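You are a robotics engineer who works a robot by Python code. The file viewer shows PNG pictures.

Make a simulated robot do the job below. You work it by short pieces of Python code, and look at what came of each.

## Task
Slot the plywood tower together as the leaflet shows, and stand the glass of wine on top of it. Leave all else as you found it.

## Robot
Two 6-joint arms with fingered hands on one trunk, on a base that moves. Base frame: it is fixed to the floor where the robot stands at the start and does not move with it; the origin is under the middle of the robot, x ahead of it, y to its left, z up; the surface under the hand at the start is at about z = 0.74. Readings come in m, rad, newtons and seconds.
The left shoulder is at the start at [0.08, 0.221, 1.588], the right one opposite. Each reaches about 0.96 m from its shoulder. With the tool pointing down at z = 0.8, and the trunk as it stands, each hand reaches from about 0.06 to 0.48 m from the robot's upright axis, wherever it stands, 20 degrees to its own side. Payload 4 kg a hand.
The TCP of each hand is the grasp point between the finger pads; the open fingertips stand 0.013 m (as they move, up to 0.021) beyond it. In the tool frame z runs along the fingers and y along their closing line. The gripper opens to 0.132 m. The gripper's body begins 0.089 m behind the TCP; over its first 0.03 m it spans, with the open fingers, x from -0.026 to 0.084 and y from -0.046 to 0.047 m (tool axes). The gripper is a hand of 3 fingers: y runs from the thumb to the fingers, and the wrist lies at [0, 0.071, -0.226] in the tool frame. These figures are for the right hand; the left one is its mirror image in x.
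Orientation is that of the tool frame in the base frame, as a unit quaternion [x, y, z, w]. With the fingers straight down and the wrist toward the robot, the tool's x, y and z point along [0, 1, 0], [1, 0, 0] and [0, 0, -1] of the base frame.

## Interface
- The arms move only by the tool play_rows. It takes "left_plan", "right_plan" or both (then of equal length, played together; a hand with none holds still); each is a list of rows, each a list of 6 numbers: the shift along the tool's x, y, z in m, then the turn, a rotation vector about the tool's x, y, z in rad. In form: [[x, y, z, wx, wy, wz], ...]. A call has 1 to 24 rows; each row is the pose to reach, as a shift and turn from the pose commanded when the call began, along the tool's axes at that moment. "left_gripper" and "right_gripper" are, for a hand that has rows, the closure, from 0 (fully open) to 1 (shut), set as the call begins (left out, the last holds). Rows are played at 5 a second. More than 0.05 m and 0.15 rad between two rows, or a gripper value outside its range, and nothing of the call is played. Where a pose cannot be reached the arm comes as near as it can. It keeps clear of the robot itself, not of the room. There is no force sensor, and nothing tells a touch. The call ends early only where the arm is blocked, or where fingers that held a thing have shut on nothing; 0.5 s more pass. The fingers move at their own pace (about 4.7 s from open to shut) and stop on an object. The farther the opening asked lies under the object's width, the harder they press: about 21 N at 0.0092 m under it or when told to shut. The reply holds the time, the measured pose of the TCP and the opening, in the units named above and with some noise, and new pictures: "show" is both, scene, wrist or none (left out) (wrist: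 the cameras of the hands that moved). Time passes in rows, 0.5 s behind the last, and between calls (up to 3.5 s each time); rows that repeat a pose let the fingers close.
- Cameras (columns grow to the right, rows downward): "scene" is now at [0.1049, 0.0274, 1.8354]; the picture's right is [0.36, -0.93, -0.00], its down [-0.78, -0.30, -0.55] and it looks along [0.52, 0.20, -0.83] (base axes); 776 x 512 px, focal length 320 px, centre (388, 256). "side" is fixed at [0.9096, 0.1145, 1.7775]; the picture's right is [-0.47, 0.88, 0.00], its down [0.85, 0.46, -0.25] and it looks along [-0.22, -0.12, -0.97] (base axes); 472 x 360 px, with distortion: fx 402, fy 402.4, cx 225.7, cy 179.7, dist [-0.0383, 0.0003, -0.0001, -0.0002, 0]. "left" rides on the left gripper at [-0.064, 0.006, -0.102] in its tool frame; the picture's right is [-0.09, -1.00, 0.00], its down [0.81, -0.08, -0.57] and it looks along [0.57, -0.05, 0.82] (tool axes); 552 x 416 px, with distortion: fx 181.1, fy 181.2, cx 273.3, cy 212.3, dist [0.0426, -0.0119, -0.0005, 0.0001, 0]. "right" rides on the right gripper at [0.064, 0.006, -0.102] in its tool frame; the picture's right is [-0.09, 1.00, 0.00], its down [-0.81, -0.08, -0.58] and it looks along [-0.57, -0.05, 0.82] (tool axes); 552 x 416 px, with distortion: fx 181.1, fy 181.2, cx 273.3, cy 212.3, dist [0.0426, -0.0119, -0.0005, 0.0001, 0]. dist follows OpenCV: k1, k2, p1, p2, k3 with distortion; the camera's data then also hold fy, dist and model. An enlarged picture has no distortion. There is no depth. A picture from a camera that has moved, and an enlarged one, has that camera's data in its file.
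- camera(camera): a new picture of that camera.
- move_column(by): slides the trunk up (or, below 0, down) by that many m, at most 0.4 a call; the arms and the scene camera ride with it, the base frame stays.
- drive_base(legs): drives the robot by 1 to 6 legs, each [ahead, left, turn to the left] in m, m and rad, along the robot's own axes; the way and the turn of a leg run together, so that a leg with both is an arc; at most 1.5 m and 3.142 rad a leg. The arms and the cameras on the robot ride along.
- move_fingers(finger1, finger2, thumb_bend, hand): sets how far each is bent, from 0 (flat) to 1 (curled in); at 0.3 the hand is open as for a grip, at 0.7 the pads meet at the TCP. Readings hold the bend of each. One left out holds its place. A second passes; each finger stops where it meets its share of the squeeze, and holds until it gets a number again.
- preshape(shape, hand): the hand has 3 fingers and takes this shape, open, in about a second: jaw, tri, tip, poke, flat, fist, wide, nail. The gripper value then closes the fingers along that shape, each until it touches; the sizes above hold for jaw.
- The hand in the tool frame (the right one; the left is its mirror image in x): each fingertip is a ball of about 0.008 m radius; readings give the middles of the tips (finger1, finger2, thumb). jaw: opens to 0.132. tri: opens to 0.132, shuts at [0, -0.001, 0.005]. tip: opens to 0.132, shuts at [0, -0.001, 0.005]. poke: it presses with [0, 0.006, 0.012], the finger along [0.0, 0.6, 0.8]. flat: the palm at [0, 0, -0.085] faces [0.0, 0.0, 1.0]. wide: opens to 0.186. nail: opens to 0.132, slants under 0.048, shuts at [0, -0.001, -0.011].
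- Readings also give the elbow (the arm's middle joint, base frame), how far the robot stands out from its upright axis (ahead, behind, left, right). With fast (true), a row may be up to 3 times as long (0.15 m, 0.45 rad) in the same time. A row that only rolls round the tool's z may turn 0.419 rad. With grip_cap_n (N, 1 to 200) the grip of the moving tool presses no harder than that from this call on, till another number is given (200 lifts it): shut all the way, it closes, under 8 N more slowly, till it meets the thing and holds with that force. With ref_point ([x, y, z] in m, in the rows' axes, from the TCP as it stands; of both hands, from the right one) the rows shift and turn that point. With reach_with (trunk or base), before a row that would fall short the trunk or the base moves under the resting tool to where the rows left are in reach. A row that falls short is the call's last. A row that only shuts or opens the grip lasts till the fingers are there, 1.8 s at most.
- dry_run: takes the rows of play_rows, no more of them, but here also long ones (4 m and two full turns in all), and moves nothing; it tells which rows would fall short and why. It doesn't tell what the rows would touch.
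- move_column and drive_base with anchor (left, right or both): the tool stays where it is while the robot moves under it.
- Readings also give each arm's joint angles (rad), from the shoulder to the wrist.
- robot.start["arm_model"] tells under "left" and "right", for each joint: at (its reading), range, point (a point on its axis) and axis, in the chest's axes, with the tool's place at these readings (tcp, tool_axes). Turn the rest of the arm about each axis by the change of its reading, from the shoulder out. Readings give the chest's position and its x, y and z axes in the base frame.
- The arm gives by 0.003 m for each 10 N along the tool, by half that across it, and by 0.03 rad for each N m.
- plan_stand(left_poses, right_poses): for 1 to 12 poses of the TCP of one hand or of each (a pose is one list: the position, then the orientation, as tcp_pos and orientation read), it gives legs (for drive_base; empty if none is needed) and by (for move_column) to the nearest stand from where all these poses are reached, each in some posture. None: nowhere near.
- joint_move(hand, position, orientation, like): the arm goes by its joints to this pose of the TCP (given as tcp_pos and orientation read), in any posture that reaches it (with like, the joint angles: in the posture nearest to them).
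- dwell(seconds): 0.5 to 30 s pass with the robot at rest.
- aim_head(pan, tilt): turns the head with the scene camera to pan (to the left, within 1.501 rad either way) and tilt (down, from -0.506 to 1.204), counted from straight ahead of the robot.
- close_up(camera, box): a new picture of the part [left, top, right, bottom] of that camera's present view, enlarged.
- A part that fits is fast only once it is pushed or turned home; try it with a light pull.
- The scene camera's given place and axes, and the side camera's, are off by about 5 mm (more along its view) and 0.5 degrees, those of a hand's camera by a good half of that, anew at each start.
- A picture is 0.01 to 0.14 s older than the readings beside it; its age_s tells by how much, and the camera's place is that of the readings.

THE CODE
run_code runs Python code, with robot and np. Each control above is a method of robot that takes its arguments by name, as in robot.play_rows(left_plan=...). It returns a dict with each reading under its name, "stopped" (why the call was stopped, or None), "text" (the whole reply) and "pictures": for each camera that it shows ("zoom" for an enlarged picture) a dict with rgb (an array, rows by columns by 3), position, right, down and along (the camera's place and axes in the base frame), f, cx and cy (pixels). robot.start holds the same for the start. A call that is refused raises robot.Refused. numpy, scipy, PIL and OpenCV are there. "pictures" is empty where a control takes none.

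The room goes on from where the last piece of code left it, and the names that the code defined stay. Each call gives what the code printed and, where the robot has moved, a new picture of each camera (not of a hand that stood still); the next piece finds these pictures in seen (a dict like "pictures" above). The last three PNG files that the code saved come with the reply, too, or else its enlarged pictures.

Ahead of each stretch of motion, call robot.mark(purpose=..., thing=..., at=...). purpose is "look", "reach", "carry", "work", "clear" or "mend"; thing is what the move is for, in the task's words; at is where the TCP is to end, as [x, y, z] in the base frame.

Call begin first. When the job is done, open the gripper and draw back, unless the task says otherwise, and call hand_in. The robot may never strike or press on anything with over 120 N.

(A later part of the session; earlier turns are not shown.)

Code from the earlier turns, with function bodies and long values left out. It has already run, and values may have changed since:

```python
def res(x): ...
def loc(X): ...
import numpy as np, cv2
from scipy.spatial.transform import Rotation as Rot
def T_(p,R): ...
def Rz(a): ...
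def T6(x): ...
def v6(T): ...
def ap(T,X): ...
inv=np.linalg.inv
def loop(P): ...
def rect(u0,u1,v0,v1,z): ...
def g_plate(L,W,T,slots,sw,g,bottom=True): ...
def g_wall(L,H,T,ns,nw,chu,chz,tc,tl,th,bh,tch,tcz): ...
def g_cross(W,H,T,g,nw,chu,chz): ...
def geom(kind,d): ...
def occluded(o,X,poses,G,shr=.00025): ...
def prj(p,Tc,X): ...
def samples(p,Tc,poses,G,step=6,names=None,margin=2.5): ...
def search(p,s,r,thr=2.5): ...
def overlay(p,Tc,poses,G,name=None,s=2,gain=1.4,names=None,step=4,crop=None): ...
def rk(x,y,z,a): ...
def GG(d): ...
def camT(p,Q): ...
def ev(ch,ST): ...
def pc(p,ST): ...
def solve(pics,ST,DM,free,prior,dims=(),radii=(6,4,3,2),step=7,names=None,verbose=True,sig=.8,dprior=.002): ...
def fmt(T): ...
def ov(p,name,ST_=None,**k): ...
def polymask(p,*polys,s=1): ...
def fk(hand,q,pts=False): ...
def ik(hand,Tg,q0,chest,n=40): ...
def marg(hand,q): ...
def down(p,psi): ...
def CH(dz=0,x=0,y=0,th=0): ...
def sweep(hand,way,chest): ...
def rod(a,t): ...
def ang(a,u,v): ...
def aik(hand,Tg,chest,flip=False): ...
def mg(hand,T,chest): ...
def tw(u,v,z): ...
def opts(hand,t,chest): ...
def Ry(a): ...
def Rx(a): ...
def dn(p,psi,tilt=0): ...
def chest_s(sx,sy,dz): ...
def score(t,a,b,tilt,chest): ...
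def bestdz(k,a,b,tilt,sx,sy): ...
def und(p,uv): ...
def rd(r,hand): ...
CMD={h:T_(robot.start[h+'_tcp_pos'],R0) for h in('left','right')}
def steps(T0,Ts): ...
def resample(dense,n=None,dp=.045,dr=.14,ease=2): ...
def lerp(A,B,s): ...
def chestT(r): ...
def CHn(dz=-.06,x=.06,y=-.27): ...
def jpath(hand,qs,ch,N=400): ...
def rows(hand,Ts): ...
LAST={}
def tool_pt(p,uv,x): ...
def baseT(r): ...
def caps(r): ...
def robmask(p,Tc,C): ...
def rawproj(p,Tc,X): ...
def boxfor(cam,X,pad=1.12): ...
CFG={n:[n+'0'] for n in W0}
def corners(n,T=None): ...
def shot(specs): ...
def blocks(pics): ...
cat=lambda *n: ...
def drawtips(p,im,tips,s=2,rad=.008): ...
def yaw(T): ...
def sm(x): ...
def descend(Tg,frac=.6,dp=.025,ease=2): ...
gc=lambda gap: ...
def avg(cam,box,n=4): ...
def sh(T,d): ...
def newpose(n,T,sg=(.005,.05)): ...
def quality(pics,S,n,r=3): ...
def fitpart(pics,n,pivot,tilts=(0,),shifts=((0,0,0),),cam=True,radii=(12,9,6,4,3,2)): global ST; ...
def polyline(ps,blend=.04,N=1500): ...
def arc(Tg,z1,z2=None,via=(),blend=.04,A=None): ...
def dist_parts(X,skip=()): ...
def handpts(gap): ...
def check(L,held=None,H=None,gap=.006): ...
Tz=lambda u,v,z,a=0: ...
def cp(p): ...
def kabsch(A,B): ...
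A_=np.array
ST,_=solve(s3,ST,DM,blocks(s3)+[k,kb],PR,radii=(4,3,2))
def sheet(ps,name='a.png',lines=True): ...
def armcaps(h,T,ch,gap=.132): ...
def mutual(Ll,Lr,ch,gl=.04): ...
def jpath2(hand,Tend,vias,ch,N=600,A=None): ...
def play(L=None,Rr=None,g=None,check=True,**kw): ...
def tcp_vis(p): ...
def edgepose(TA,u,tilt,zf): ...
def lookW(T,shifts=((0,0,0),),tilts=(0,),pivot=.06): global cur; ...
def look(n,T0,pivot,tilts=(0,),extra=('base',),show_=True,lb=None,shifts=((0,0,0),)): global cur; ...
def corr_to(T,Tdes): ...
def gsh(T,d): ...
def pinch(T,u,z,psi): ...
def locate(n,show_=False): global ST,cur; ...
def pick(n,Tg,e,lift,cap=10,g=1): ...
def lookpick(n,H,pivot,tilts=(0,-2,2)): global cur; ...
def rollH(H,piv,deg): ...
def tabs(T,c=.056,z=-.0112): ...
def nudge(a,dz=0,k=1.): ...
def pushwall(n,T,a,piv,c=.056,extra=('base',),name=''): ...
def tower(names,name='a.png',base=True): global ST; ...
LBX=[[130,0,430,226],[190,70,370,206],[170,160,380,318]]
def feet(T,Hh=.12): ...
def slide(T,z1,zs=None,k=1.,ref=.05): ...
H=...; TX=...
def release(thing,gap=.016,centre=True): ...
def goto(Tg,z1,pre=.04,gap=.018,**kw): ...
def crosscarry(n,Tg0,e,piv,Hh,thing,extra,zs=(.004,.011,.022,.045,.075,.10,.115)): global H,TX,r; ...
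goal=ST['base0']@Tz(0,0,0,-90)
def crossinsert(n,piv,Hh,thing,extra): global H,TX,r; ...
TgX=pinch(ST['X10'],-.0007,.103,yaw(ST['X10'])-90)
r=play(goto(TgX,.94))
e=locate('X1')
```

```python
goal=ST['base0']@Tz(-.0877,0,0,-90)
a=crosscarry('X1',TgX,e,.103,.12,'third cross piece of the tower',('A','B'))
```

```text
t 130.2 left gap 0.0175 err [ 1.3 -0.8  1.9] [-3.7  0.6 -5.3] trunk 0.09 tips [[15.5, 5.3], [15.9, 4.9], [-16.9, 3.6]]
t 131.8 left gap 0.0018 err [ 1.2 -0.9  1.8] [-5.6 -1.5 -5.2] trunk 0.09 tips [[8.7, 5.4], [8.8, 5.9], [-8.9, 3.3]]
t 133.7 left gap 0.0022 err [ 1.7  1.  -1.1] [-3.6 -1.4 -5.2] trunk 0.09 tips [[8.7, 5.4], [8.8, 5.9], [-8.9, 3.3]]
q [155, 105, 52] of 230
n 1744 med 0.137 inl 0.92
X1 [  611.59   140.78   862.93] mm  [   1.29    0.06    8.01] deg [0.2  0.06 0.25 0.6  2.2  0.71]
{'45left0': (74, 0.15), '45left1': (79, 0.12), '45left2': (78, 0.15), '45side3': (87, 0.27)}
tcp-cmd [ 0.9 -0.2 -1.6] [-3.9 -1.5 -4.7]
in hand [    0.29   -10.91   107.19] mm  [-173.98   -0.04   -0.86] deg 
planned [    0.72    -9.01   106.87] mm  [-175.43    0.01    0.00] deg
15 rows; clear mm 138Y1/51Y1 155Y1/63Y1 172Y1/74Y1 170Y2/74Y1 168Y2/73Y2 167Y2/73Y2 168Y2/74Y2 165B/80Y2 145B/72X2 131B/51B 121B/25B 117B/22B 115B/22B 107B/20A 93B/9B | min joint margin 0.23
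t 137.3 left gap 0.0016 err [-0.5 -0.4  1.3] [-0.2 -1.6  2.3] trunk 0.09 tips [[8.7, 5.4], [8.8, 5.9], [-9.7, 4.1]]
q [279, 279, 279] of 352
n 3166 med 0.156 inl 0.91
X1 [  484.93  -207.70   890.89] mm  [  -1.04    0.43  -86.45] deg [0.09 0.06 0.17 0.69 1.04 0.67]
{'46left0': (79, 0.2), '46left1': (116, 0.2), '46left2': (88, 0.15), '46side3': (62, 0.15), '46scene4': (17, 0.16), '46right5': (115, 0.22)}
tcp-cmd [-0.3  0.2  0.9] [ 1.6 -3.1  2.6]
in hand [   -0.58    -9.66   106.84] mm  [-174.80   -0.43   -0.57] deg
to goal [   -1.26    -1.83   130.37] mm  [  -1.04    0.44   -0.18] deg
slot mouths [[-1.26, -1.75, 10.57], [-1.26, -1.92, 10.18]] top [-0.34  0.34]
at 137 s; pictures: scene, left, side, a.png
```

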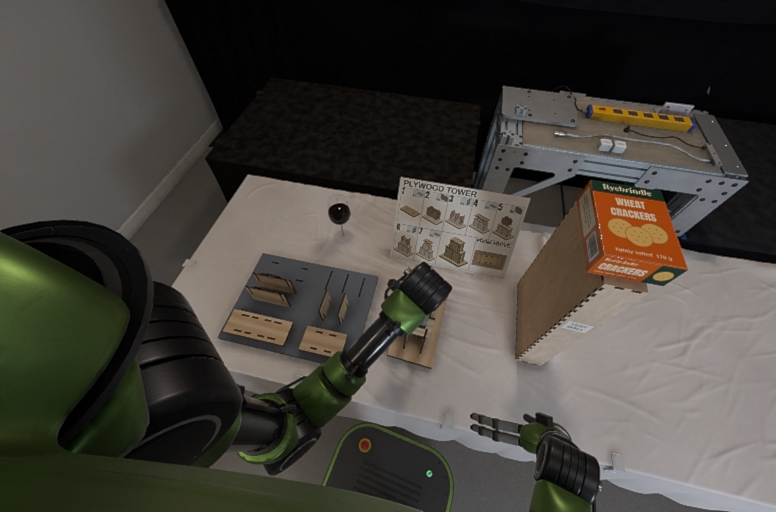

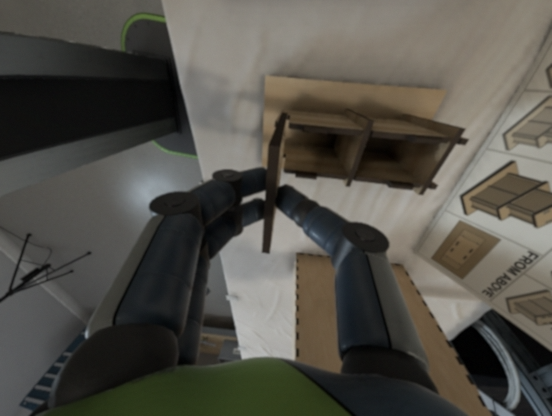

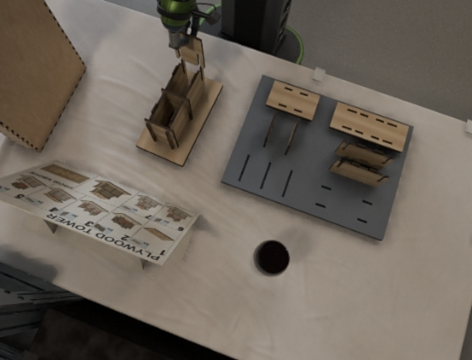

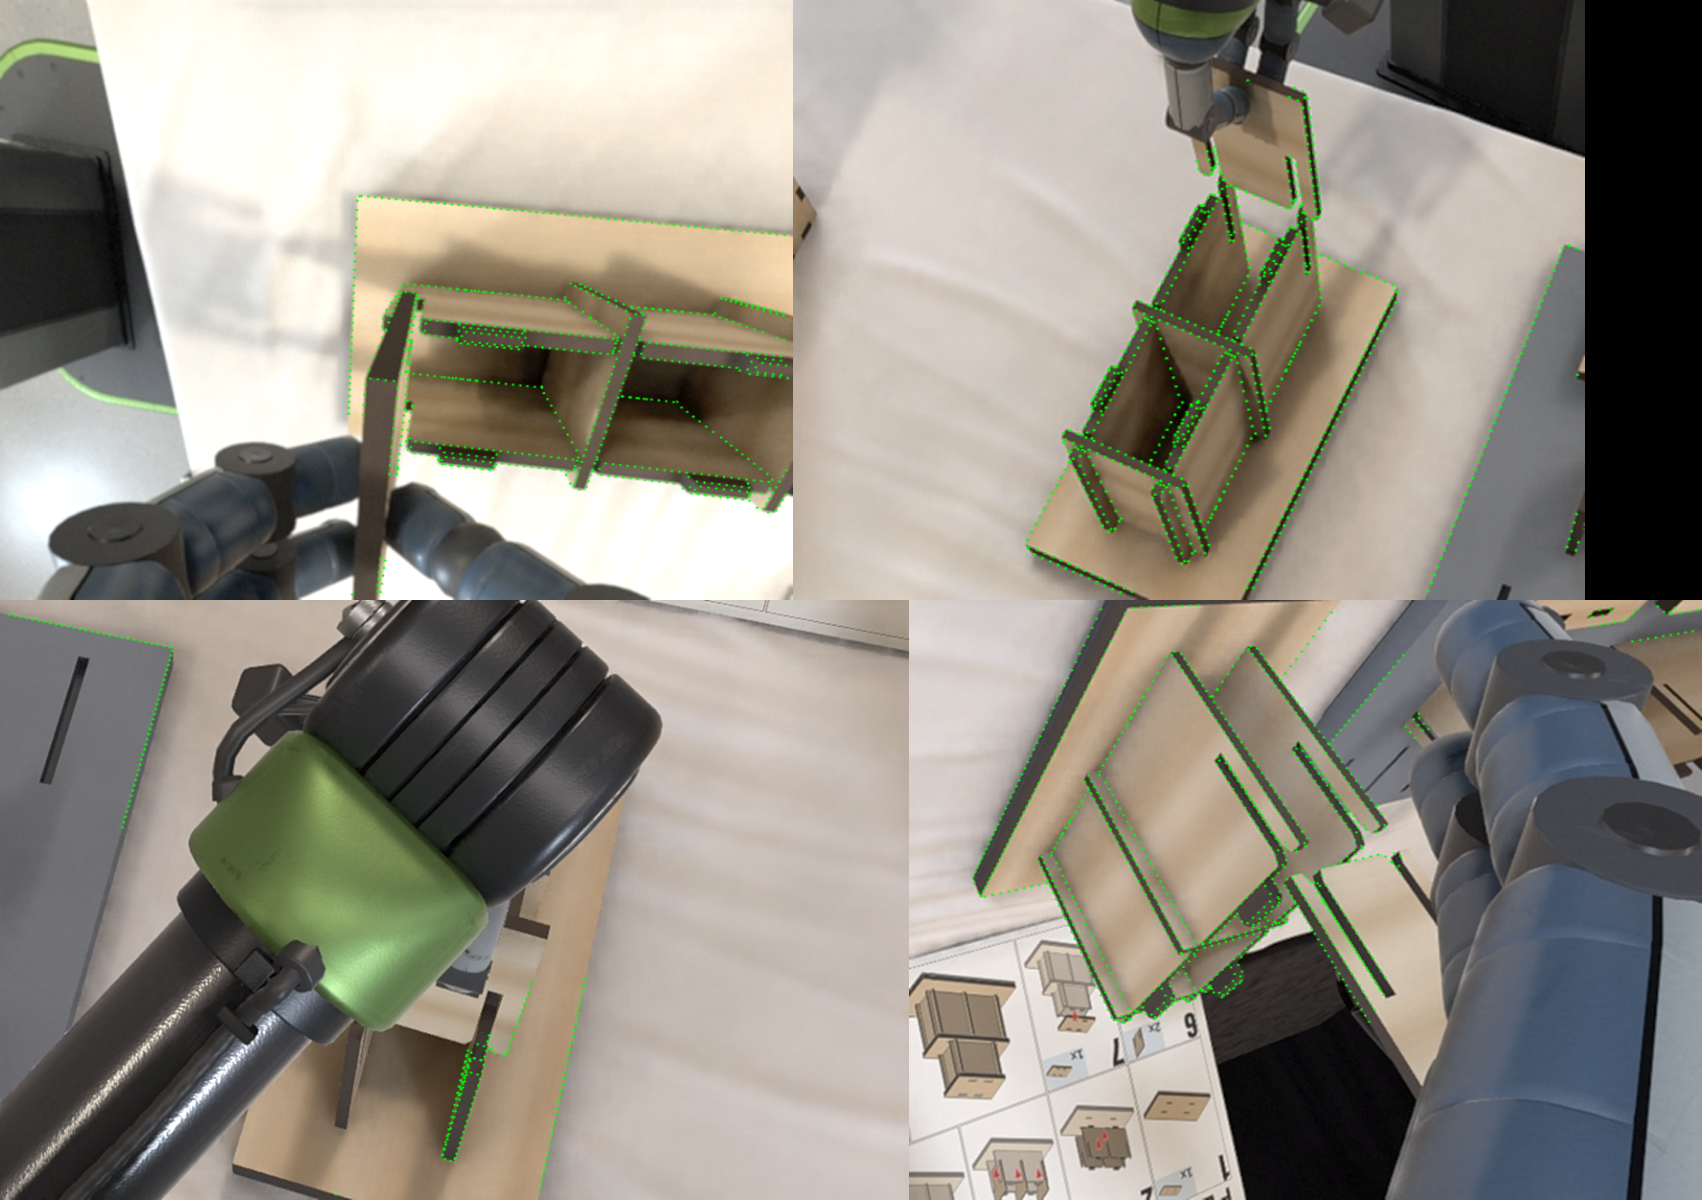

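```python
crossinsert('X1',.103,.12,'third cross piece, into the notches',('A','B'));sheet(cur)
```

```text
slot mouths [[-1.26, -1.75, 10.57], [-1.26, -1.92, 10.18]] top [-0.34  0.34]
t 138.1 left gap 0.0016 err [0.6 0.2 1.3] [-3.  -1.7  2.5] trunk 0.09 tips [[8.7, 5.4], [8.8, 5.9], [-9.7, 4.1]]
q [268, 268, 267] of 343
n 3164 med 0.159 inl 0.91
X1 [  486.63  -209.37   882.92] mm  [  -0.12   -0.26  -86.40] deg [0.09 0.06 0.15 0.7  1.02 0.68]
{'47left0': (67, 0.31), '47left1': (110, 0.19), '47left2': (76, 0.19), '47side3': (60, 0.17), '47scene4': (17, 0.29), '47right5': (137, 0.19)}
tcp-cmd [-0.3  0.2  0.7] [-2.9 -1.7  0.2]
in hand [   -0.58    -9.63   106.71] mm  [-174.82   -0.42   -0.57] deg
to goal [    0.52    -0.25   122.40] mm  [  -0.12   -0.26   -0.14] deg
slot mouths [[0.52, -0.18, 2.29], [0.52, -0.31, 2.52]] top [-0.02 -0.  ]
t 139.5 left gap 0.0016 err [ 0.3 -0.9  1.7] [ 1.  -0.2 -1.9] trunk 0.09 tips [[8.7, 5.4], [8.8, 5.9], [-9.7, 4.1]]
q [313, 313, 304] of 382
n 3376 med 0.164 inl 0.91
X1 [  487.06  -208.64   855.80] mm  [  -0.05   -0.25  -86.45] deg [0.09 0.05 0.15 0.62 1.   0.64]
{'48left0': (77, 0.29), '48left1': (126, 0.2), '48left2': (89, 0.2), '48side3': (57, 0.19), '48scene4': (12, 0.23), '48right5': (171, 0.19)}
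tcp-cmd [-0.1  0.5  1. ] [-3.4 -3.  -0.7]
in hand [   -0.67    -9.64   106.78] mm  [-174.82   -0.47   -0.58] deg
to goal [   -0.18     0.23    95.28] mm  [  -0.04   -0.24   -0.18] deg
slot mouths [[-0.18, 0.32, -24.83], [-0.18, 0.15, -24.61]] top [-0.69  0.33]
t 141.4 left gap 0.0016 err [ 0.4 -0.8  0.4] [ 1.1 -0.1  0.9] trunk 0.09 tips [[8.7, 5.4], [8.8, 5.9], [-9.7, 4.1]]
q [246, 207, 184] of 305
n 3093 med 0.157 inl 0.88
X1 [  485.89  -209.03   785.19] mm  [  -0.86   -0.03  -86.20] deg [0.09 0.06 0.19 0.63 1.03 0.66]
{'49left0': (61, 0.31), '49left1': (99, 0.17), '49left2': (75, 0.23), '49side3': (42, 0.26), '49scene4': (8, 0.36), '49right5': (140, 0.11)}
tcp-cmd [ 0.5  0.3 -0.7] [-3.1 -2.   0.4]
in hand [   -1.08    -8.26   106.53] mm  [-175.57   -0.65   -0.79] deg
to goal [    0.12    -0.95    24.68] mm  [  -0.85   -0.02    0.07] deg
slot mouths [[0.12, -0.98, -95.33], [0.12, -0.92, -95.31]] top [0.07 0.83]
t 142.9 left gap 0.0021 err [0.3 0.6 2.7] [ 1.2 -3.   0.9] trunk 0.09 tips [[8.7, 5.4], [8.5, 5.8], [-8.8, 3.8]]
q [187, 186, 148] of 243
n 3211 med 0.198 inl 0.86
X1 [  486.73  -209.17   759.76] mm  [  -0.18   -0.06  -86.31] deg [0.16 0.1  0.17 0.84 1.34 0.76]
{'50left0': (47, 0.3), '50left1': (71, 0.17), '50left2': (64, 0.39), '50side3': (34, 0.24), '50scene4': (1, 0.45), '50right5': (115, 0.08)}
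tcp-cmd [0.9 0.1 2.5] [-4.2 -4.5  0.8]
in hand [   -1.24    -9.14   106.37] mm  [-175.04   -0.71   -0.66] deg
to goal [    0.31    -0.12    -0.75] mm  [  -0.18   -0.05   -0.04] deg
slot mouths [[0.31, -0.1, -120.77], [0.31, -0.14, -120.73]] top [0.21 0.25]
at 143 s; pictures: scene, left, side, a.png
```

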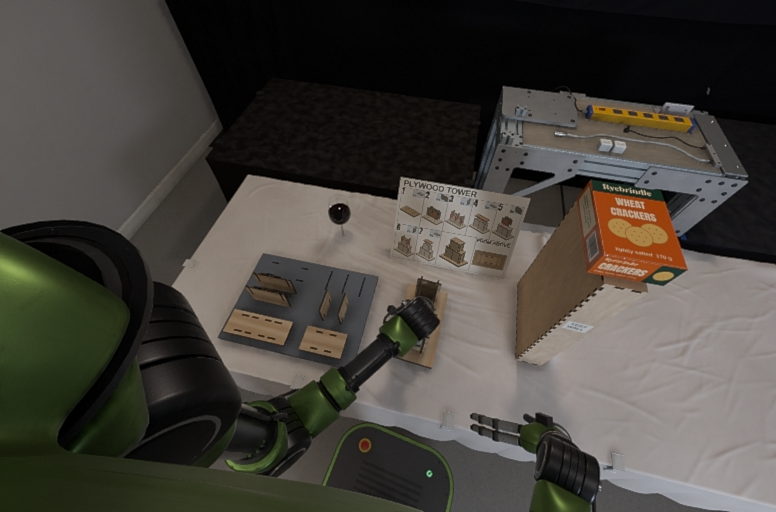

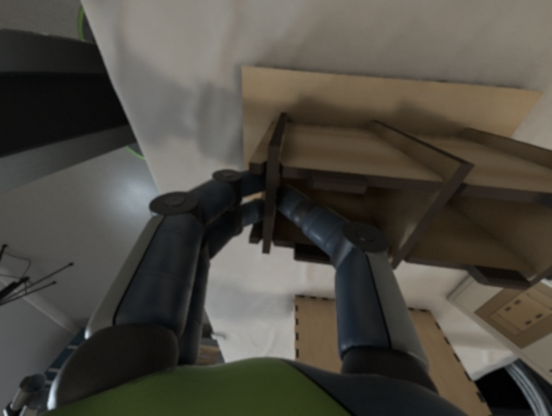

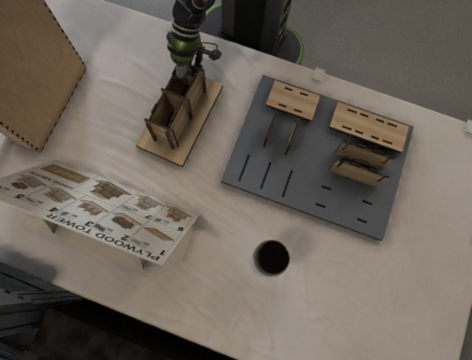

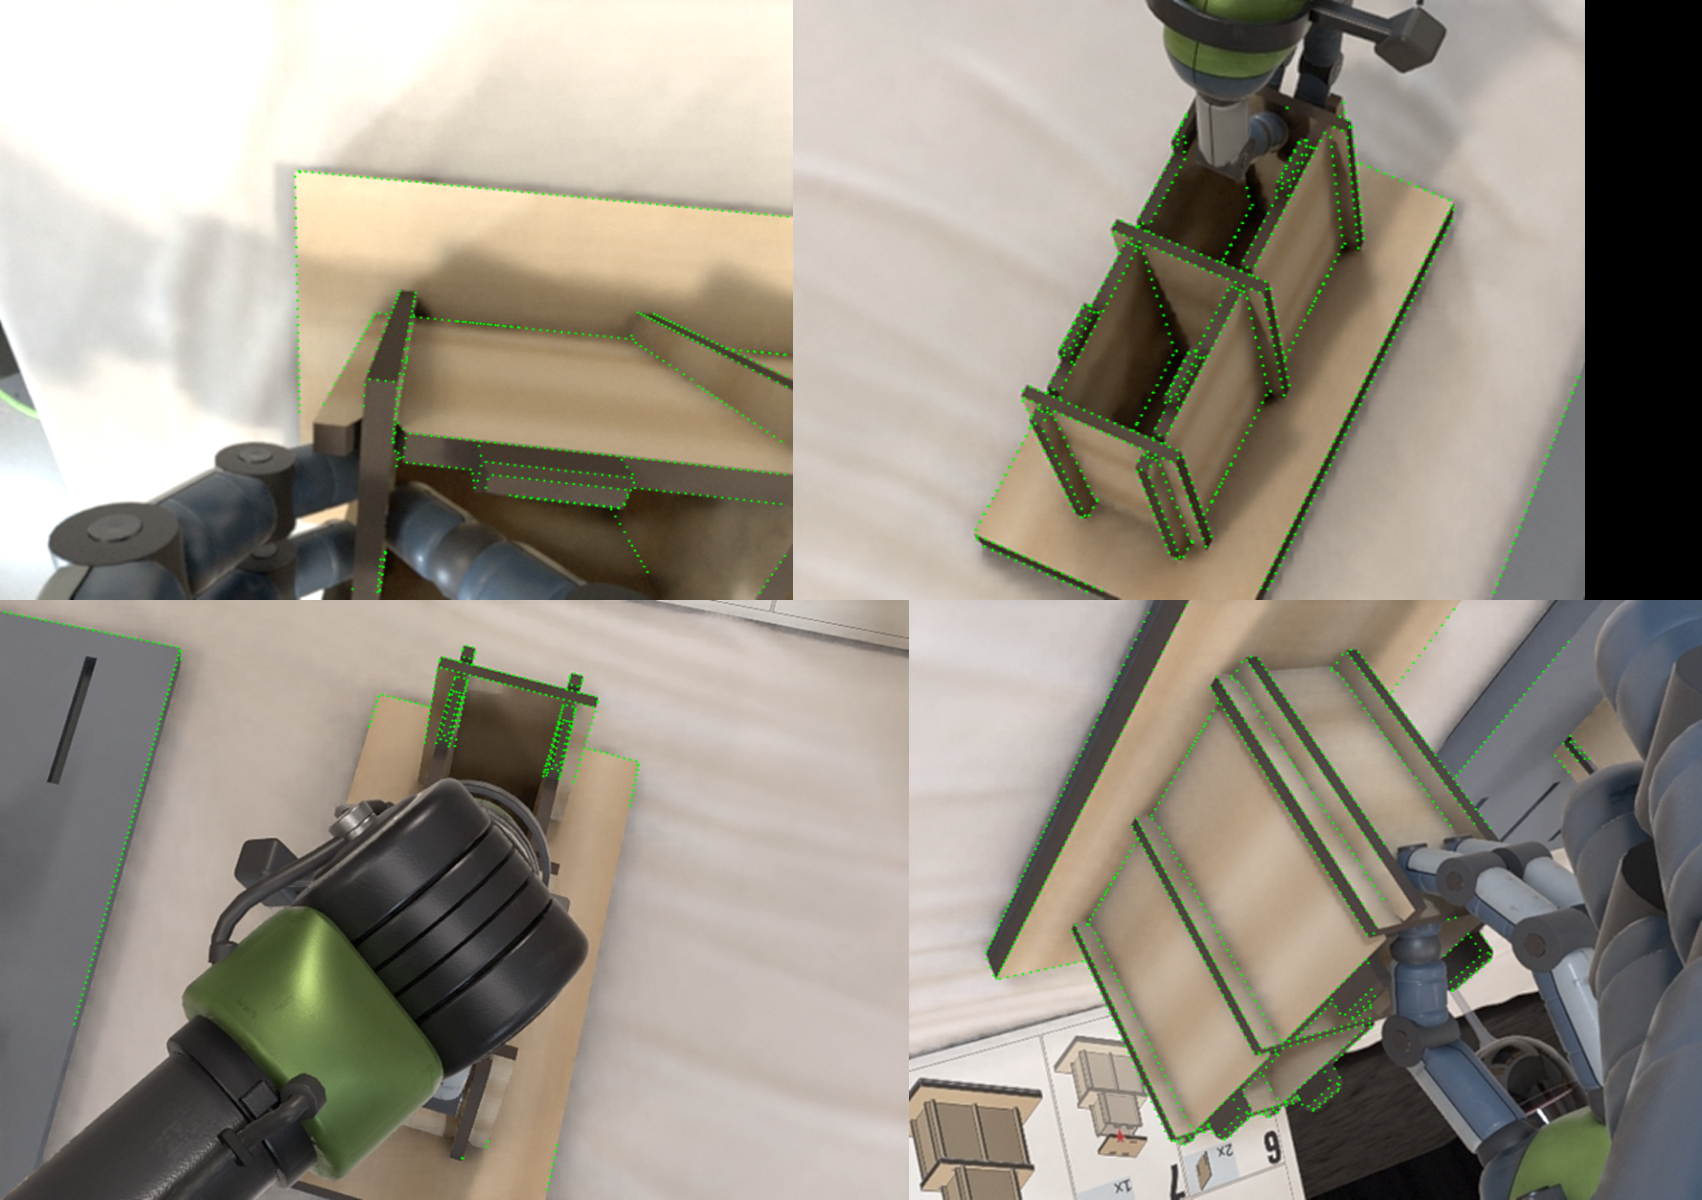

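```python
ch=chestT(r)
GD=T_([0,-.0005,.0048],Rx(np.radians(.7)))
def edgeg(T,psi): return dn(ap(T,[0,0,-.006]),psi)@inv(GD)
for n,zt in(('deck',.132),('top',.234)):
  for dz in(0,.03,.06,.09):
    c=sh(ch,[0,0,dz]);o=[]
    for psi in(7.45,187.45):
        T=edgeg(ST[n+'0'],psi);o.append([None if aik('left',t,c) is None else aik('left',t,c)[3:].round(2).tolist() for t in(T,sh(T,[0,0,.04]))])
    T=edgeg(ST['base0']@Tz(0,0,zt),93.7);print(n,dz,o,[round(float(mg('left',sh(T,[0,0,z]),c)),2) for z in(0,.04)])
for dz in(0,.03,.06,.09):
    c=sh(ch,[0,0,dz]);print(dz,'C',[round(float(mg('left',T,c)),2) for T in(pinch(ST['C0'],0,.073,187.5),pinch(ST['base0']@Tz(0,.026,.132+.05),0,.073,93.7))],'Y',[round(float(mg('left',T,c)),2) for T in(pinch(ST['Y10'],0,.073,-82.5),pinch(ST['Y20'],0,.18,-82.5),pinch(ST['base0']@Tz(.053,0,.132+.12),0,.073,-176.3))])
```

```text
deck 0 [[[1.03, -0.43, -1.82, -0.67], [1.22, -0.45, -1.95, -0.74]], [[1.38, 0.65, -1.0, 1.95], [1.54, 0.6, -1.1, 2.03]]] [0.55, 0.46]
deck 0.03 [[[0.86, -0.42, -1.71, -0.62], [1.08, -0.43, -1.86, -0.69]], [[1.25, 0.69, -0.93, 1.87], [1.42, 0.63, -1.03, 1.97]]] [0.62, 0.53]
deck 0.06 [[[0.61, -0.41, -1.57, -0.56], [0.92, -0.42, -1.75, -0.64]], [[1.1, 0.74, -0.85, 1.78], [1.3, 0.67, -0.95, 1.9]]] [0.69, 0.6]
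deck 0.09 [[None, [0.71, -0.41, -1.62, -0.58]], [[0.92, 0.82, -0.76, 1.67], [1.16, 0.72, -0.87, 1.82]]] [0.77, 0.67]
top 0 [[[1.38, -0.13, -2.02, -0.2], [1.53, -0.14, -2.14, -0.22]], [[1.68, 0.31, -0.67, 2.65], [1.83, 0.27, -0.78, 2.7]]] [0.32, 0.23]
top 0.03 [[[1.25, -0.13, -1.93, -0.19], [1.42, -0.13, -2.05, -0.21]], [[1.56, 0.35, -0.59, 2.61], [1.72, 0.3, -0.7, 2.67]]] [0.39, 0.3]
top 0.06 [[[1.1, -0.12, -1.82, -0.18], [1.29, -0.13, -1.96, -0.19]], [[1.43, 0.4, -0.51, 2.54], [1.6, 0.33, -0.62, 2.62]]] [0.45, 0.37]
top 0.09 [[[0.91, -0.12, -1.7, -0.16], [1.15, -0.12, -1.86, -0.18]], [[1.29, 0.48, -0.42, 2.45], [1.48, 0.38, -0.53, 2.57]]] [0.52, 0.43]
0 C [0.66, 0.21] Y [0.57, 0.22, 0.19]
0.03 C [0.71, 0.28] Y [0.65, 0.29, 0.21]
0.06 C [0.6, 0.35] Y [0.73, 0.36, 0.23]
0.09 C [0.4, 0.42] Y [0.7, 0.44, 0.25]
at 143 s; pictures: none, as the robot has not moved
```

```python
r=release('third cross piece of the tower')
def column(by):
    r0=LAST['r'];r=robot.move_column(by=by);LAST['r']=r;d=r0['trunk travel left (down, up)'][1]-r['trunk travel left (down, up)'][1]
    for h in CMD: CMD[h]=sh(CMD[h],[0,0,d]);print(h,r['stopped'],((np.array(r[h+'_tcp_pos'])-CMD[h][:3,3])*1000).round(1))
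    return r
r=column(.05);ch=chestT(r)
TgD=edgeg(ST['deck0'],yaw(ST['deck0'])-90);Tpre=sh(TgD,[0,0,.04]);B1=sh(Tpre,[0,0,.04])
A=CMD['left'];q0=aik('left',A,ch);q1=aik('left',B1,ch);print(q0,q1)
d0=jpath2('left',B1,[(q0+q1)/2+[0,-.03,0,.22,0,-.12,0]],ch)+[lerp(B1,Tpre,s) for s in np.linspace(0,1,40)]
L=resample(d0);check(L,gap=.098)
for T in L[::2]: print(T[:3,3].round(3),T[:3,2].round(2),aik('left',T,ch).round(2))
```

```text
centring 0.4
t 144.1 left gap 0.0154 err [ 1.  -1.3  1. ] [ 1.  -0.2 -1.9] trunk 0.09 tips [[15.1, 5.2], [16.2, 6.2], [-17.7, 4.2]]
left None [ 0.8 -0.5 -0.4]
right None [-0.3 -1.4 -0.8]
[-0.4899 -0.1101  0.      1.7215 -0.3278 -1.0999 -2.5179] [ 0.82    0.2086  0.      1.172  -0.4419 -1.9148 -0.722 ]
27 rows; clear mm 19B 18B 21B 32X2 44X2 53B 53B 57B 65B 75B 78Y2 73Y2 72Y2 70Y1 65Y1 64Y1 66Y1 61D 48D 46D 49D 36C 15D 2D 7D 20D 21D | min joint margin 0.09
[ 0.488 -0.204  0.919] [-0.1  -0.03 -0.99] [-0.47 -0.11  0.    1.73 -0.33 -1.12 -2.49]
[ 0.499 -0.179  0.928] [-0.12 -0.09 -0.99] [-0.38 -0.09  0.    1.74 -0.34 -1.2  -2.37]
[ 0.511 -0.146  0.937] [-0.11 -0.17 -0.98] [-0.28 -0.07  0.    1.75 -0.35 -1.3  -2.22]
[ 0.52  -0.112  0.943] [-0.09 -0.23 -0.97] [-0.17 -0.05  0.    1.75 -0.36 -1.39 -2.08]
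[ 0.528 -0.076  0.946] [-0.04 -0.28 -0.96] [-0.06 -0.03  0.    1.74 -0.36 -1.47 -1.93]
[ 0.533 -0.036  0.945] [ 0.02 -0.3  -0.95] [ 0.04 -0.01  0.    1.71 -0.37 -1.55 -1.79]
[0.534 0.007 0.942] [ 0.08 -0.3  -0.95] [ 0.15  0.02  0.    1.67 -0.38 -1.62 -1.64]
[0.529 0.052 0.935] [ 0.13 -0.27 -0.95] [ 0.26  0.04  0.    1.62 -0.39 -1.68 -1.49]
[0.516 0.1   0.925] [ 0.17 -0.23 -0.96] [ 0.37  0.07  0.    1.56 -0.4  -1.74 -1.34]
[0.496 0.146 0.913] [ 0.18 -0.17 -0.97] [ 0.48  0.1   0.    1.49 -0.41 -1.79 -1.19]
[0.466 0.191 0.898] [ 0.16 -0.1  -0.98] [ 0.59  0.13  0.    1.4  -0.42 -1.84 -1.04]
[0.427 0.231 0.881] [ 0.1  -0.04 -0.99] [ 0.7   0.17  0.    1.3  -0.43 -1.88 -0.89]
[0.377 0.265 0.863] [ 0.02  0.   -1.  ] [ 0.82  0.21  0.    1.18 -0.44 -1.91 -0.73]
[0.375 0.266 0.822] [ 0.01  0.   -1.  ] [ 0.82  0.26  0.    0.98 -0.42 -1.78 -0.66]
at 145 s; pictures: scene, right, left, side
```

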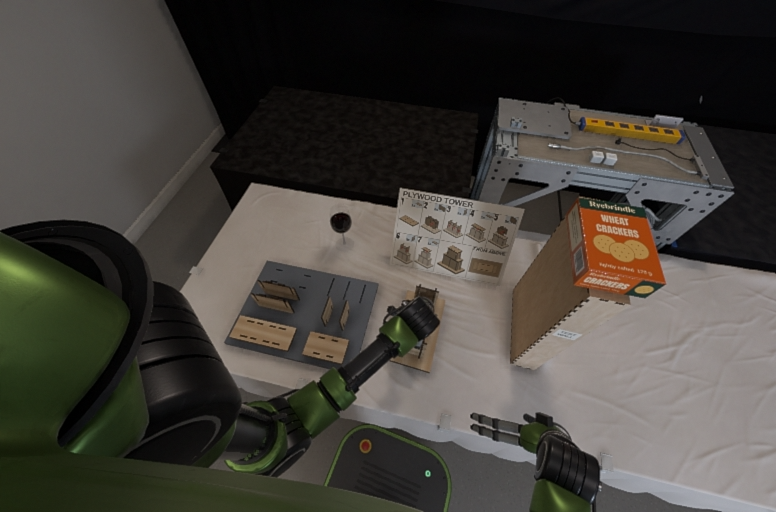

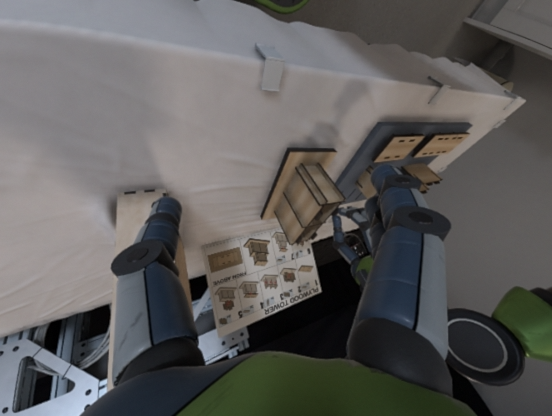

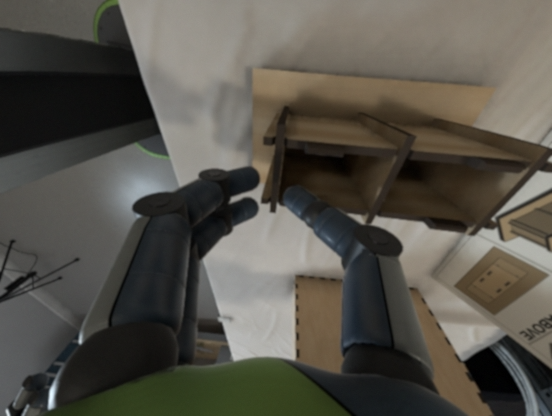

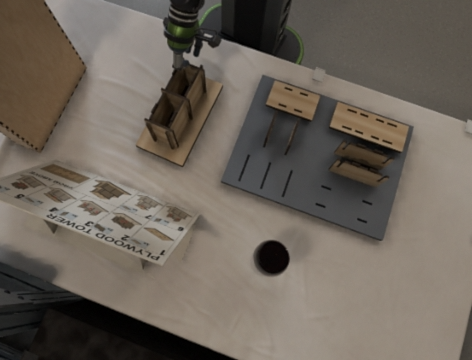

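```python
def psi_(T): return np.degrees(np.arctan2(T[1,1],T[0,1]))
def turnpath(pts,Tend,dpsi,ch,blend=.03,A=None,need=.1,y0=0,y1=1,N=700):
    A=CMD['left'] if A is None else A
    X=polyline([A[:3,3],*pts,Tend[:3,3]],blend,N);s=np.r_[0,np.cumsum(np.linalg.norm(np.diff(X[:,:2],axis=0),axis=1))];s/=s[-1];s=np.clip((s-y0)/(y1-y0),0,1)
    d=np.radians(dpsi);B=T_(Tend[:3,3],Rz(-d)@Tend[:3,:3]);Rs=[rod(A_([0,0,1.]),d*t)@lerp(A,B,t)[:3,:3] for t in s];shp=ap(ch,[.074,.22,0])
    def ax(x): v=x-shp;return A_([v[1],-v[0],0])/np.hypot(v[0],v[1])
    idx=np.arange(0,N,10);req=[]
    for i in idx:
        t=0
        while t<.9 and aik('left',T_(X[i],rod(ax(X[i]),t)@Rs[i]),ch)[5]<-2.007+need: t+=.02
        req.append(t)
    req=np.array(req);best=None
    for p in(.4,.55,.75,1,1.4,2,3):
        w=np.sin(np.pi*s**p) if p>=1 else np.sin(np.pi*(1-s)**(1/p));k=(req/np.maximum(w[idx],.15)).max()
        if best is None or k<best[0]: best=(k,w)
    print('tilt',round(best[0],2))
    return [T_(x,rod(ax(x),best[0]*w)@R) for x,R,w in zip(X[:-1],Rs,best[1])]+[Tend]
d0=turnpath([(.48,-.19,.945),(.43,0,.93),(*Tpre[:2,3],.86)],Tpre,184,ch)
L=resample(d0,n=24,ease=1);check(L,gap=.098);print([s.max() for s in steps(CMD['left'],L)])
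for T in L[::3]: print(T[:3,3].round(3),T[:3,2].round(2),aik('left',T,ch).round(2))
```

```text
tilt 0.0
24 rows; clear mm 21B 23B 38B 57B 69B 70B 74B 82X1 79Y2 79Y2 83Y2 82Y1 77Y2 66Y2 61Y2 52Y1 47Y1 48Y1 51D 31D 24D 21D 21D 21D | min joint margin 0.11
[np.float64(0.029465552946644647), np.float64(0.1456025293105817)]
[ 0.483 -0.199  0.93 ] [-0.09 -0.02 -1.  ] [-0.48 -0.13  0.    1.78 -0.35 -1.15 -2.47]
[ 0.466 -0.137  0.941] [-0.06 -0.05 -1.  ] [-0.38 -0.21  0.    1.88 -0.5  -1.3  -2.16]
[ 0.449 -0.074  0.936] [-0.03 -0.06 -1.  ] [-0.24 -0.25  0.    1.9  -0.59 -1.43 -1.9 ]
[ 0.433 -0.011  0.93 ] [-0.   -0.06 -1.  ] [-0.06 -0.26  0.    1.89 -0.63 -1.56 -1.68]
[0.419 0.052 0.916] [ 0.02 -0.05 -1.  ] [ 0.15 -0.22  0.    1.81 -0.65 -1.66 -1.49]
[0.406 0.116 0.899] [ 0.03 -0.03 -1.  ] [ 0.37 -0.14  0.    1.68 -0.63 -1.75 -1.29]
[0.393 0.179 0.883] [ 0.03 -0.01 -1.  ] [ 0.57 -0.01  0.    1.51 -0.58 -1.84 -1.08]
[0.379 0.243 0.866] [ 0.02  0.   -1.  ] [ 0.76  0.14  0.    1.27 -0.49 -1.9  -0.82]
at 145 s; pictures: none, as the robot has not moved
```

```python
robot.mark(purpose='reach',thing='middle deck of the tower',at=TgD[:3,3].tolist())
r=play(L,g=gc(.096),fast=True)
ps=tower(['A','B','X3','X2','X1']);e=locate('deck')
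```

```text
t 151.2 left gap 0.0966 err [-0.9  0.7 -0.9] [-5.  -0.9  7.4] trunk 0.04 tips [[55.8, 4.5], [55.0, 4.8], [-57.2, 5.3]]
n 4544 med 0.121 inl 0.95
base moved [    0.02     0.01    -0.00] mm  [  -0.00   -0.00   -0.02] deg
A on base [    0.32   -25.85     0.07] mm  [  -0.05    0.05 -179.94] deg [(158, 0.15), (129, 0.17), (214, 0.17), (199, 0.13)]
B on base [    0.30    25.90     0.08] mm  [  -0.01   -0.02    0.02] deg [(182, 0.16), (153, 0.18), (191, 0.22), (167, 0.13)]
X3 on base [   87.38    -0.11    -0.53] mm  [  -0.46   -0.01  -89.98] deg [(67, 0.12), (58, 0.13), (95, 0.11), (83, 0.14)]
X2 on base [    0.21    -0.08    -0.50] mm  [  -0.03   -0.03  -89.98] deg [(64, 0.12), (56, 0.14), (83, 0.16), (99, 0.12)]
X1 on base [  -87.87    -0.37    -0.57] mm  [  -0.08   -0.11  -90.22] deg [(71, 0.15), (61, 0.12), (88, 0.1), (121, 0.1)]
n 1419 med 0.099 inl 0.98
tcp-cmd [-0.3  0.5 -1.6] [-4.   0.4  4.8] {'52left0': (173, 0.15), '52left1': (205, 0.11), '52left2': (167, 0.1), '52left3': (204, 0.11)}
at 151 s; pictures: scene, left, side, a.png, b.png
```

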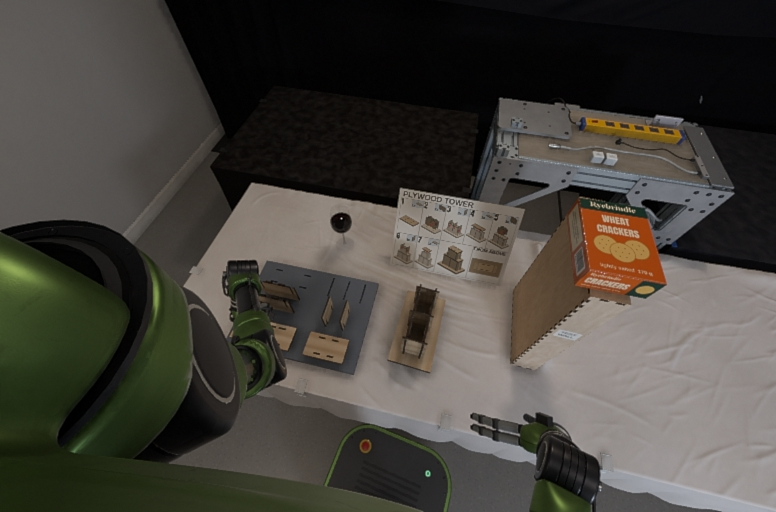

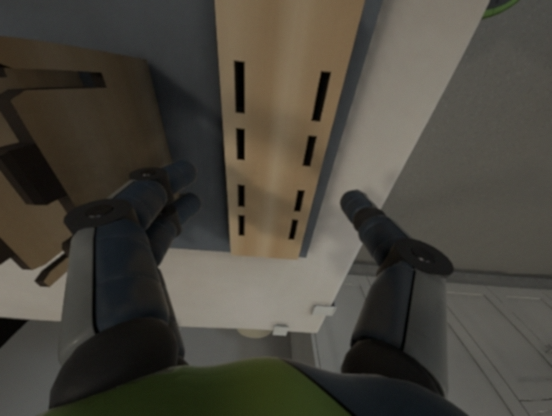

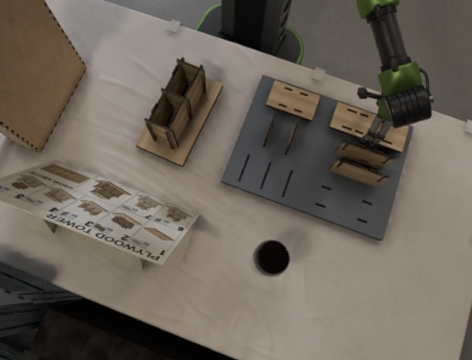

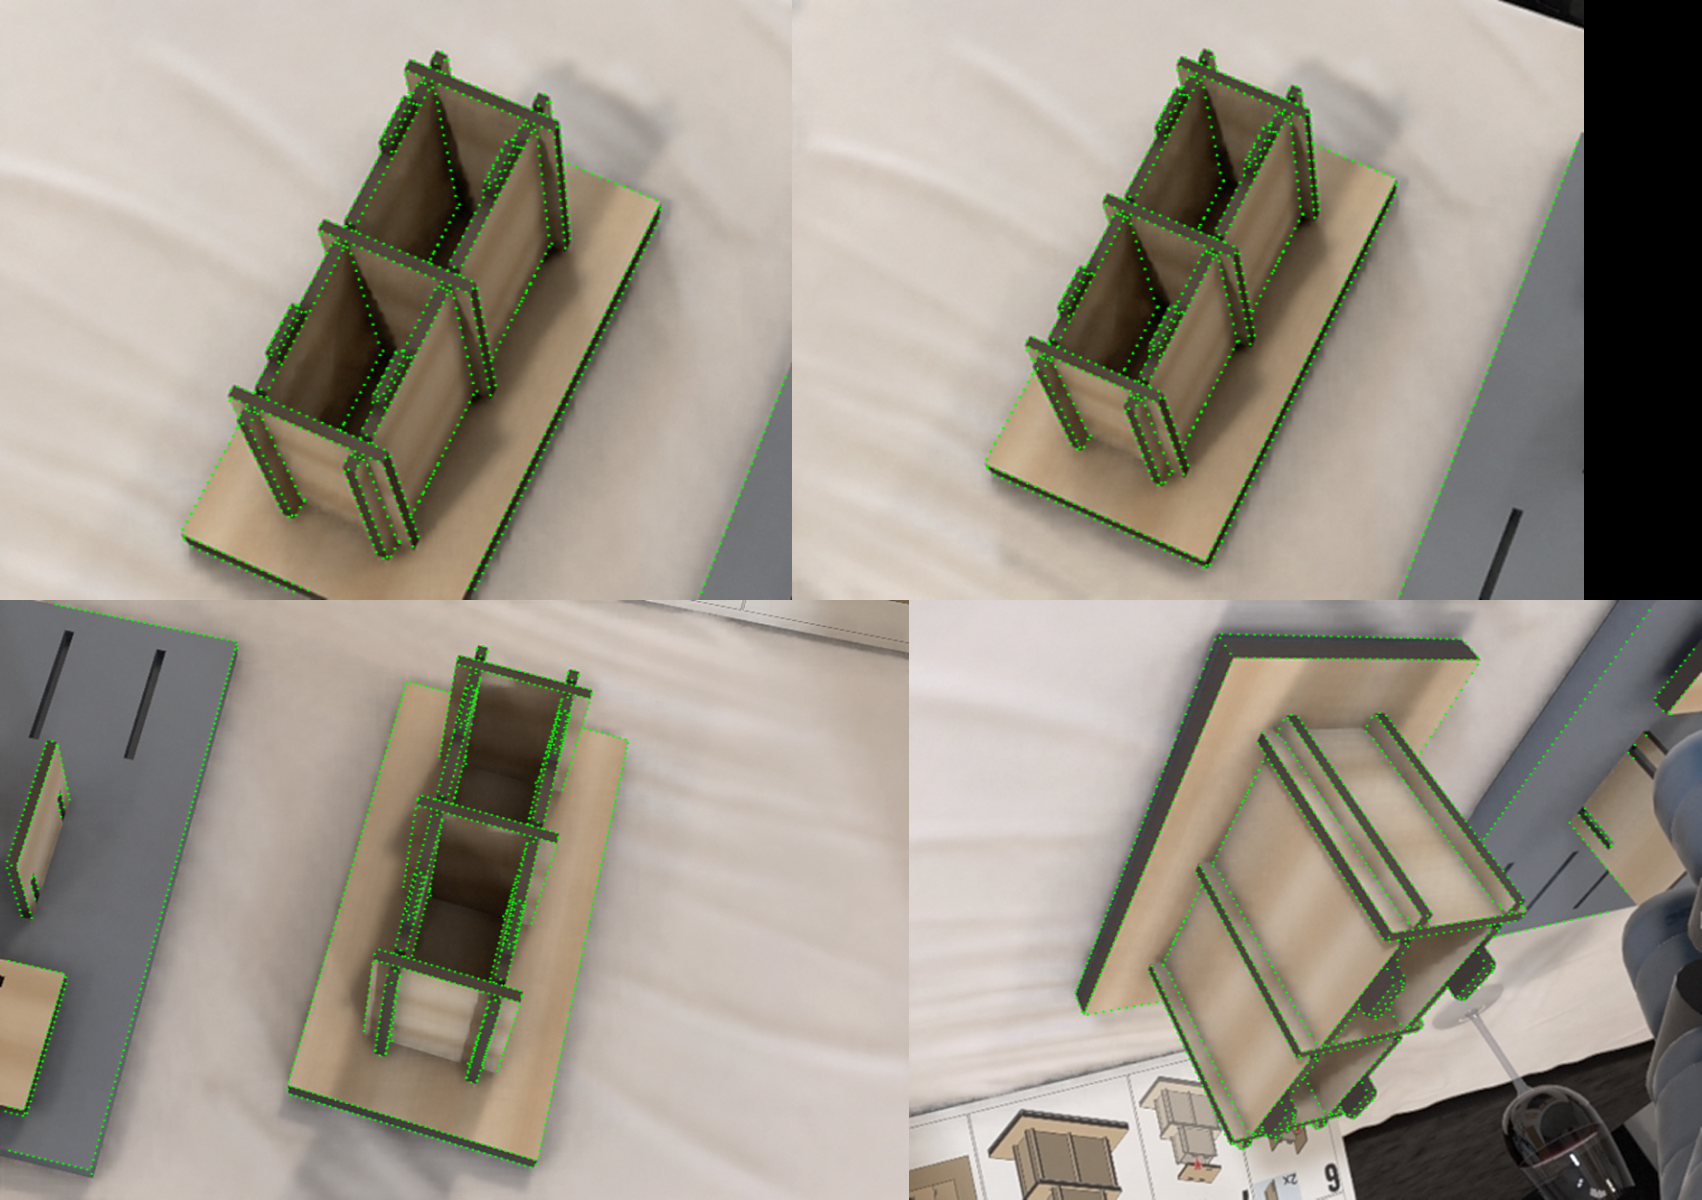

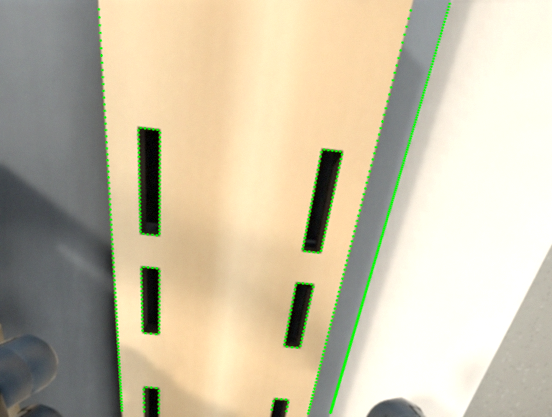

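```python
CFG['base']=['base0']
Tg=sh(TgD,-e*[1,1,.5]+[0,0,-.0007]);r=play(descend(Tg,dp=.02));r=play([Tg]*5,g=gc(.06),grip_cap_n=14)
goal=ST['base0']@Tz(.0003,0,.132,180);H=inv(TgD)@ST['deck0']
robot.mark(purpose='carry',thing='middle deck of the tower',at=(goal@inv(H))[:3,3].tolist())
r=play([sh(Tg,[0,0,z]) for z in(.004,.012,.022,.028)])
def lookdeck(n,T0,extra=(),cams_=('side','scene','right'),shifts=((0,0,0),)):
    global cur
    k=newpose(n,T0);X=cat(n,*extra)
    cur=shot([('left',[110,0,460,264]),('left',[170,150,400,323])]+[(c,X) for c in cams_])
    T=fitpart(cur,n,0,(0,),shifts);Tt=tcp_vis(cur[0]);print('tcp-cmd',((Tt[:3,3]-CMD['left'][:3,3])*1000).round(1),(Rot.from_matrix(Tt[:3,:3]@CMD['left'][:3,:3].T).as_rotvec()*1000).round(1));print('in hand',fmt(inv(Tt)@T));print('tips in part',(ap(inv(T)@Tt,LAST['r']['left_fingertips'])*1000).round(1).tolist());print('to goal',fmt(inv(goal)@T))
    return T,inv(Tt)@T
TD,H=lookdeck('deck',rd(r,'left')@H);sheet(cur)
Tg=sh(goal,[0,0,.020])@inv(H)
d0=turnpath([(.368,.25,.83),(.37,.10,.89),(.46,-.08,.95),(*Tg[:2,3],.955)],Tg,86.3,ch,blend=.025)
L=resample(d0,dp=.04);check(L,'deck',H,gap=.074)
for T in L[::3]: print(T[:3,3].round(3),T[:3,2].round(2),aik('left',T,ch).round(2))
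```

```text
t 152.5 left gap 0.0966 err [ 0.6 -1.3  0.4] [-5.  -0.9  7.4] trunk 0.04 tips [[55.8, 4.5], [55.0, 4.8], [-57.2, 5.3]]
t 154.3 left gap 0.0707 err [ 0.9 -1.3  0.3] [-5.  -0.9  4.6] trunk 0.04 tips [[43.9, 5.3], [44.0, 4.6], [-44.1, 4.0]]
t 155.6 left gap 0.0707 err [ 0.9 -0.9 -0.1] [-5.  -0.9  7.4] trunk 0.04 tips [[43.9, 5.3], [44.0, 4.6], [-44.1, 4.0]]
q [668] of 848
n 2202 med 0.118 inl 0.96
deck [  375.45   265.27   811.61] mm  [   0.38   -0.06   97.46] deg [0.04 0.04 0.06 1.19 0.47 0.45]
{'53left0': (313, 0.17), '53left1': (366, 0.16), '53side2': (254, 0.06), '53scene3': (49, 0.09), '53right4': (210, 0.11)}
tcp-cmd [ 0.5 -0.5 -1. ] [-2.9 -0.5  4.6]
in hand [    0.54     0.24    -2.21] mm  [-178.92    0.23    0.24] deg
tips in part [[-12.0, -43.8, -6.6], [11.6, -43.8, -6.0], [-1.1, 44.2, -7.0]]
to goal [  168.27  -480.36   -80.87] mm  [   0.37   -0.07  -86.27] deg
tilt 0.35
17 rows; clear mm 26D/41rack 34D/39top 41D/38top 53D/28Y1 67top/34Y1 73Y1/52Y2 75Y1/67Y2 82Y1/81Y2 85Y2/86X1 90Y2/74B 75X1/68B 55B/58B 46B/50B 48B/50B 49A/47A 29X2/24A 16X2/13B | min joint margin 0.12
[0.372 0.257 0.82 ] [ 0.03  0.02 -1.  ] [ 0.81  0.22  0.    1.03 -0.41 -1.79 -0.62]
[0.369 0.162 0.865] [ 0.2   0.17 -0.97] [ 0.68 -0.15  0.    1.62 -0.18 -1.89 -0.24]
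[0.393 0.054 0.905] [ 0.33  0.14 -0.93] [ 0.48 -0.33  0.    1.89  0.21 -1.87  0.25]
[ 0.444 -0.049  0.94 ] [ 0.27  0.01 -0.96] [ 0.21 -0.26  0.    1.91  0.57 -1.84  0.88]
[ 0.517 -0.141  0.952] [ 0.1  -0.01 -1.  ] [-0.06 -0.03  0.    1.73  0.7  -1.66  1.51]
[ 0.575 -0.203  0.923] [ 0.    0.02 -1.  ] [-0.2   0.16  0.    1.41  0.66 -1.41  1.79]
at 156 s; pictures: scene, left, side, a.png
```

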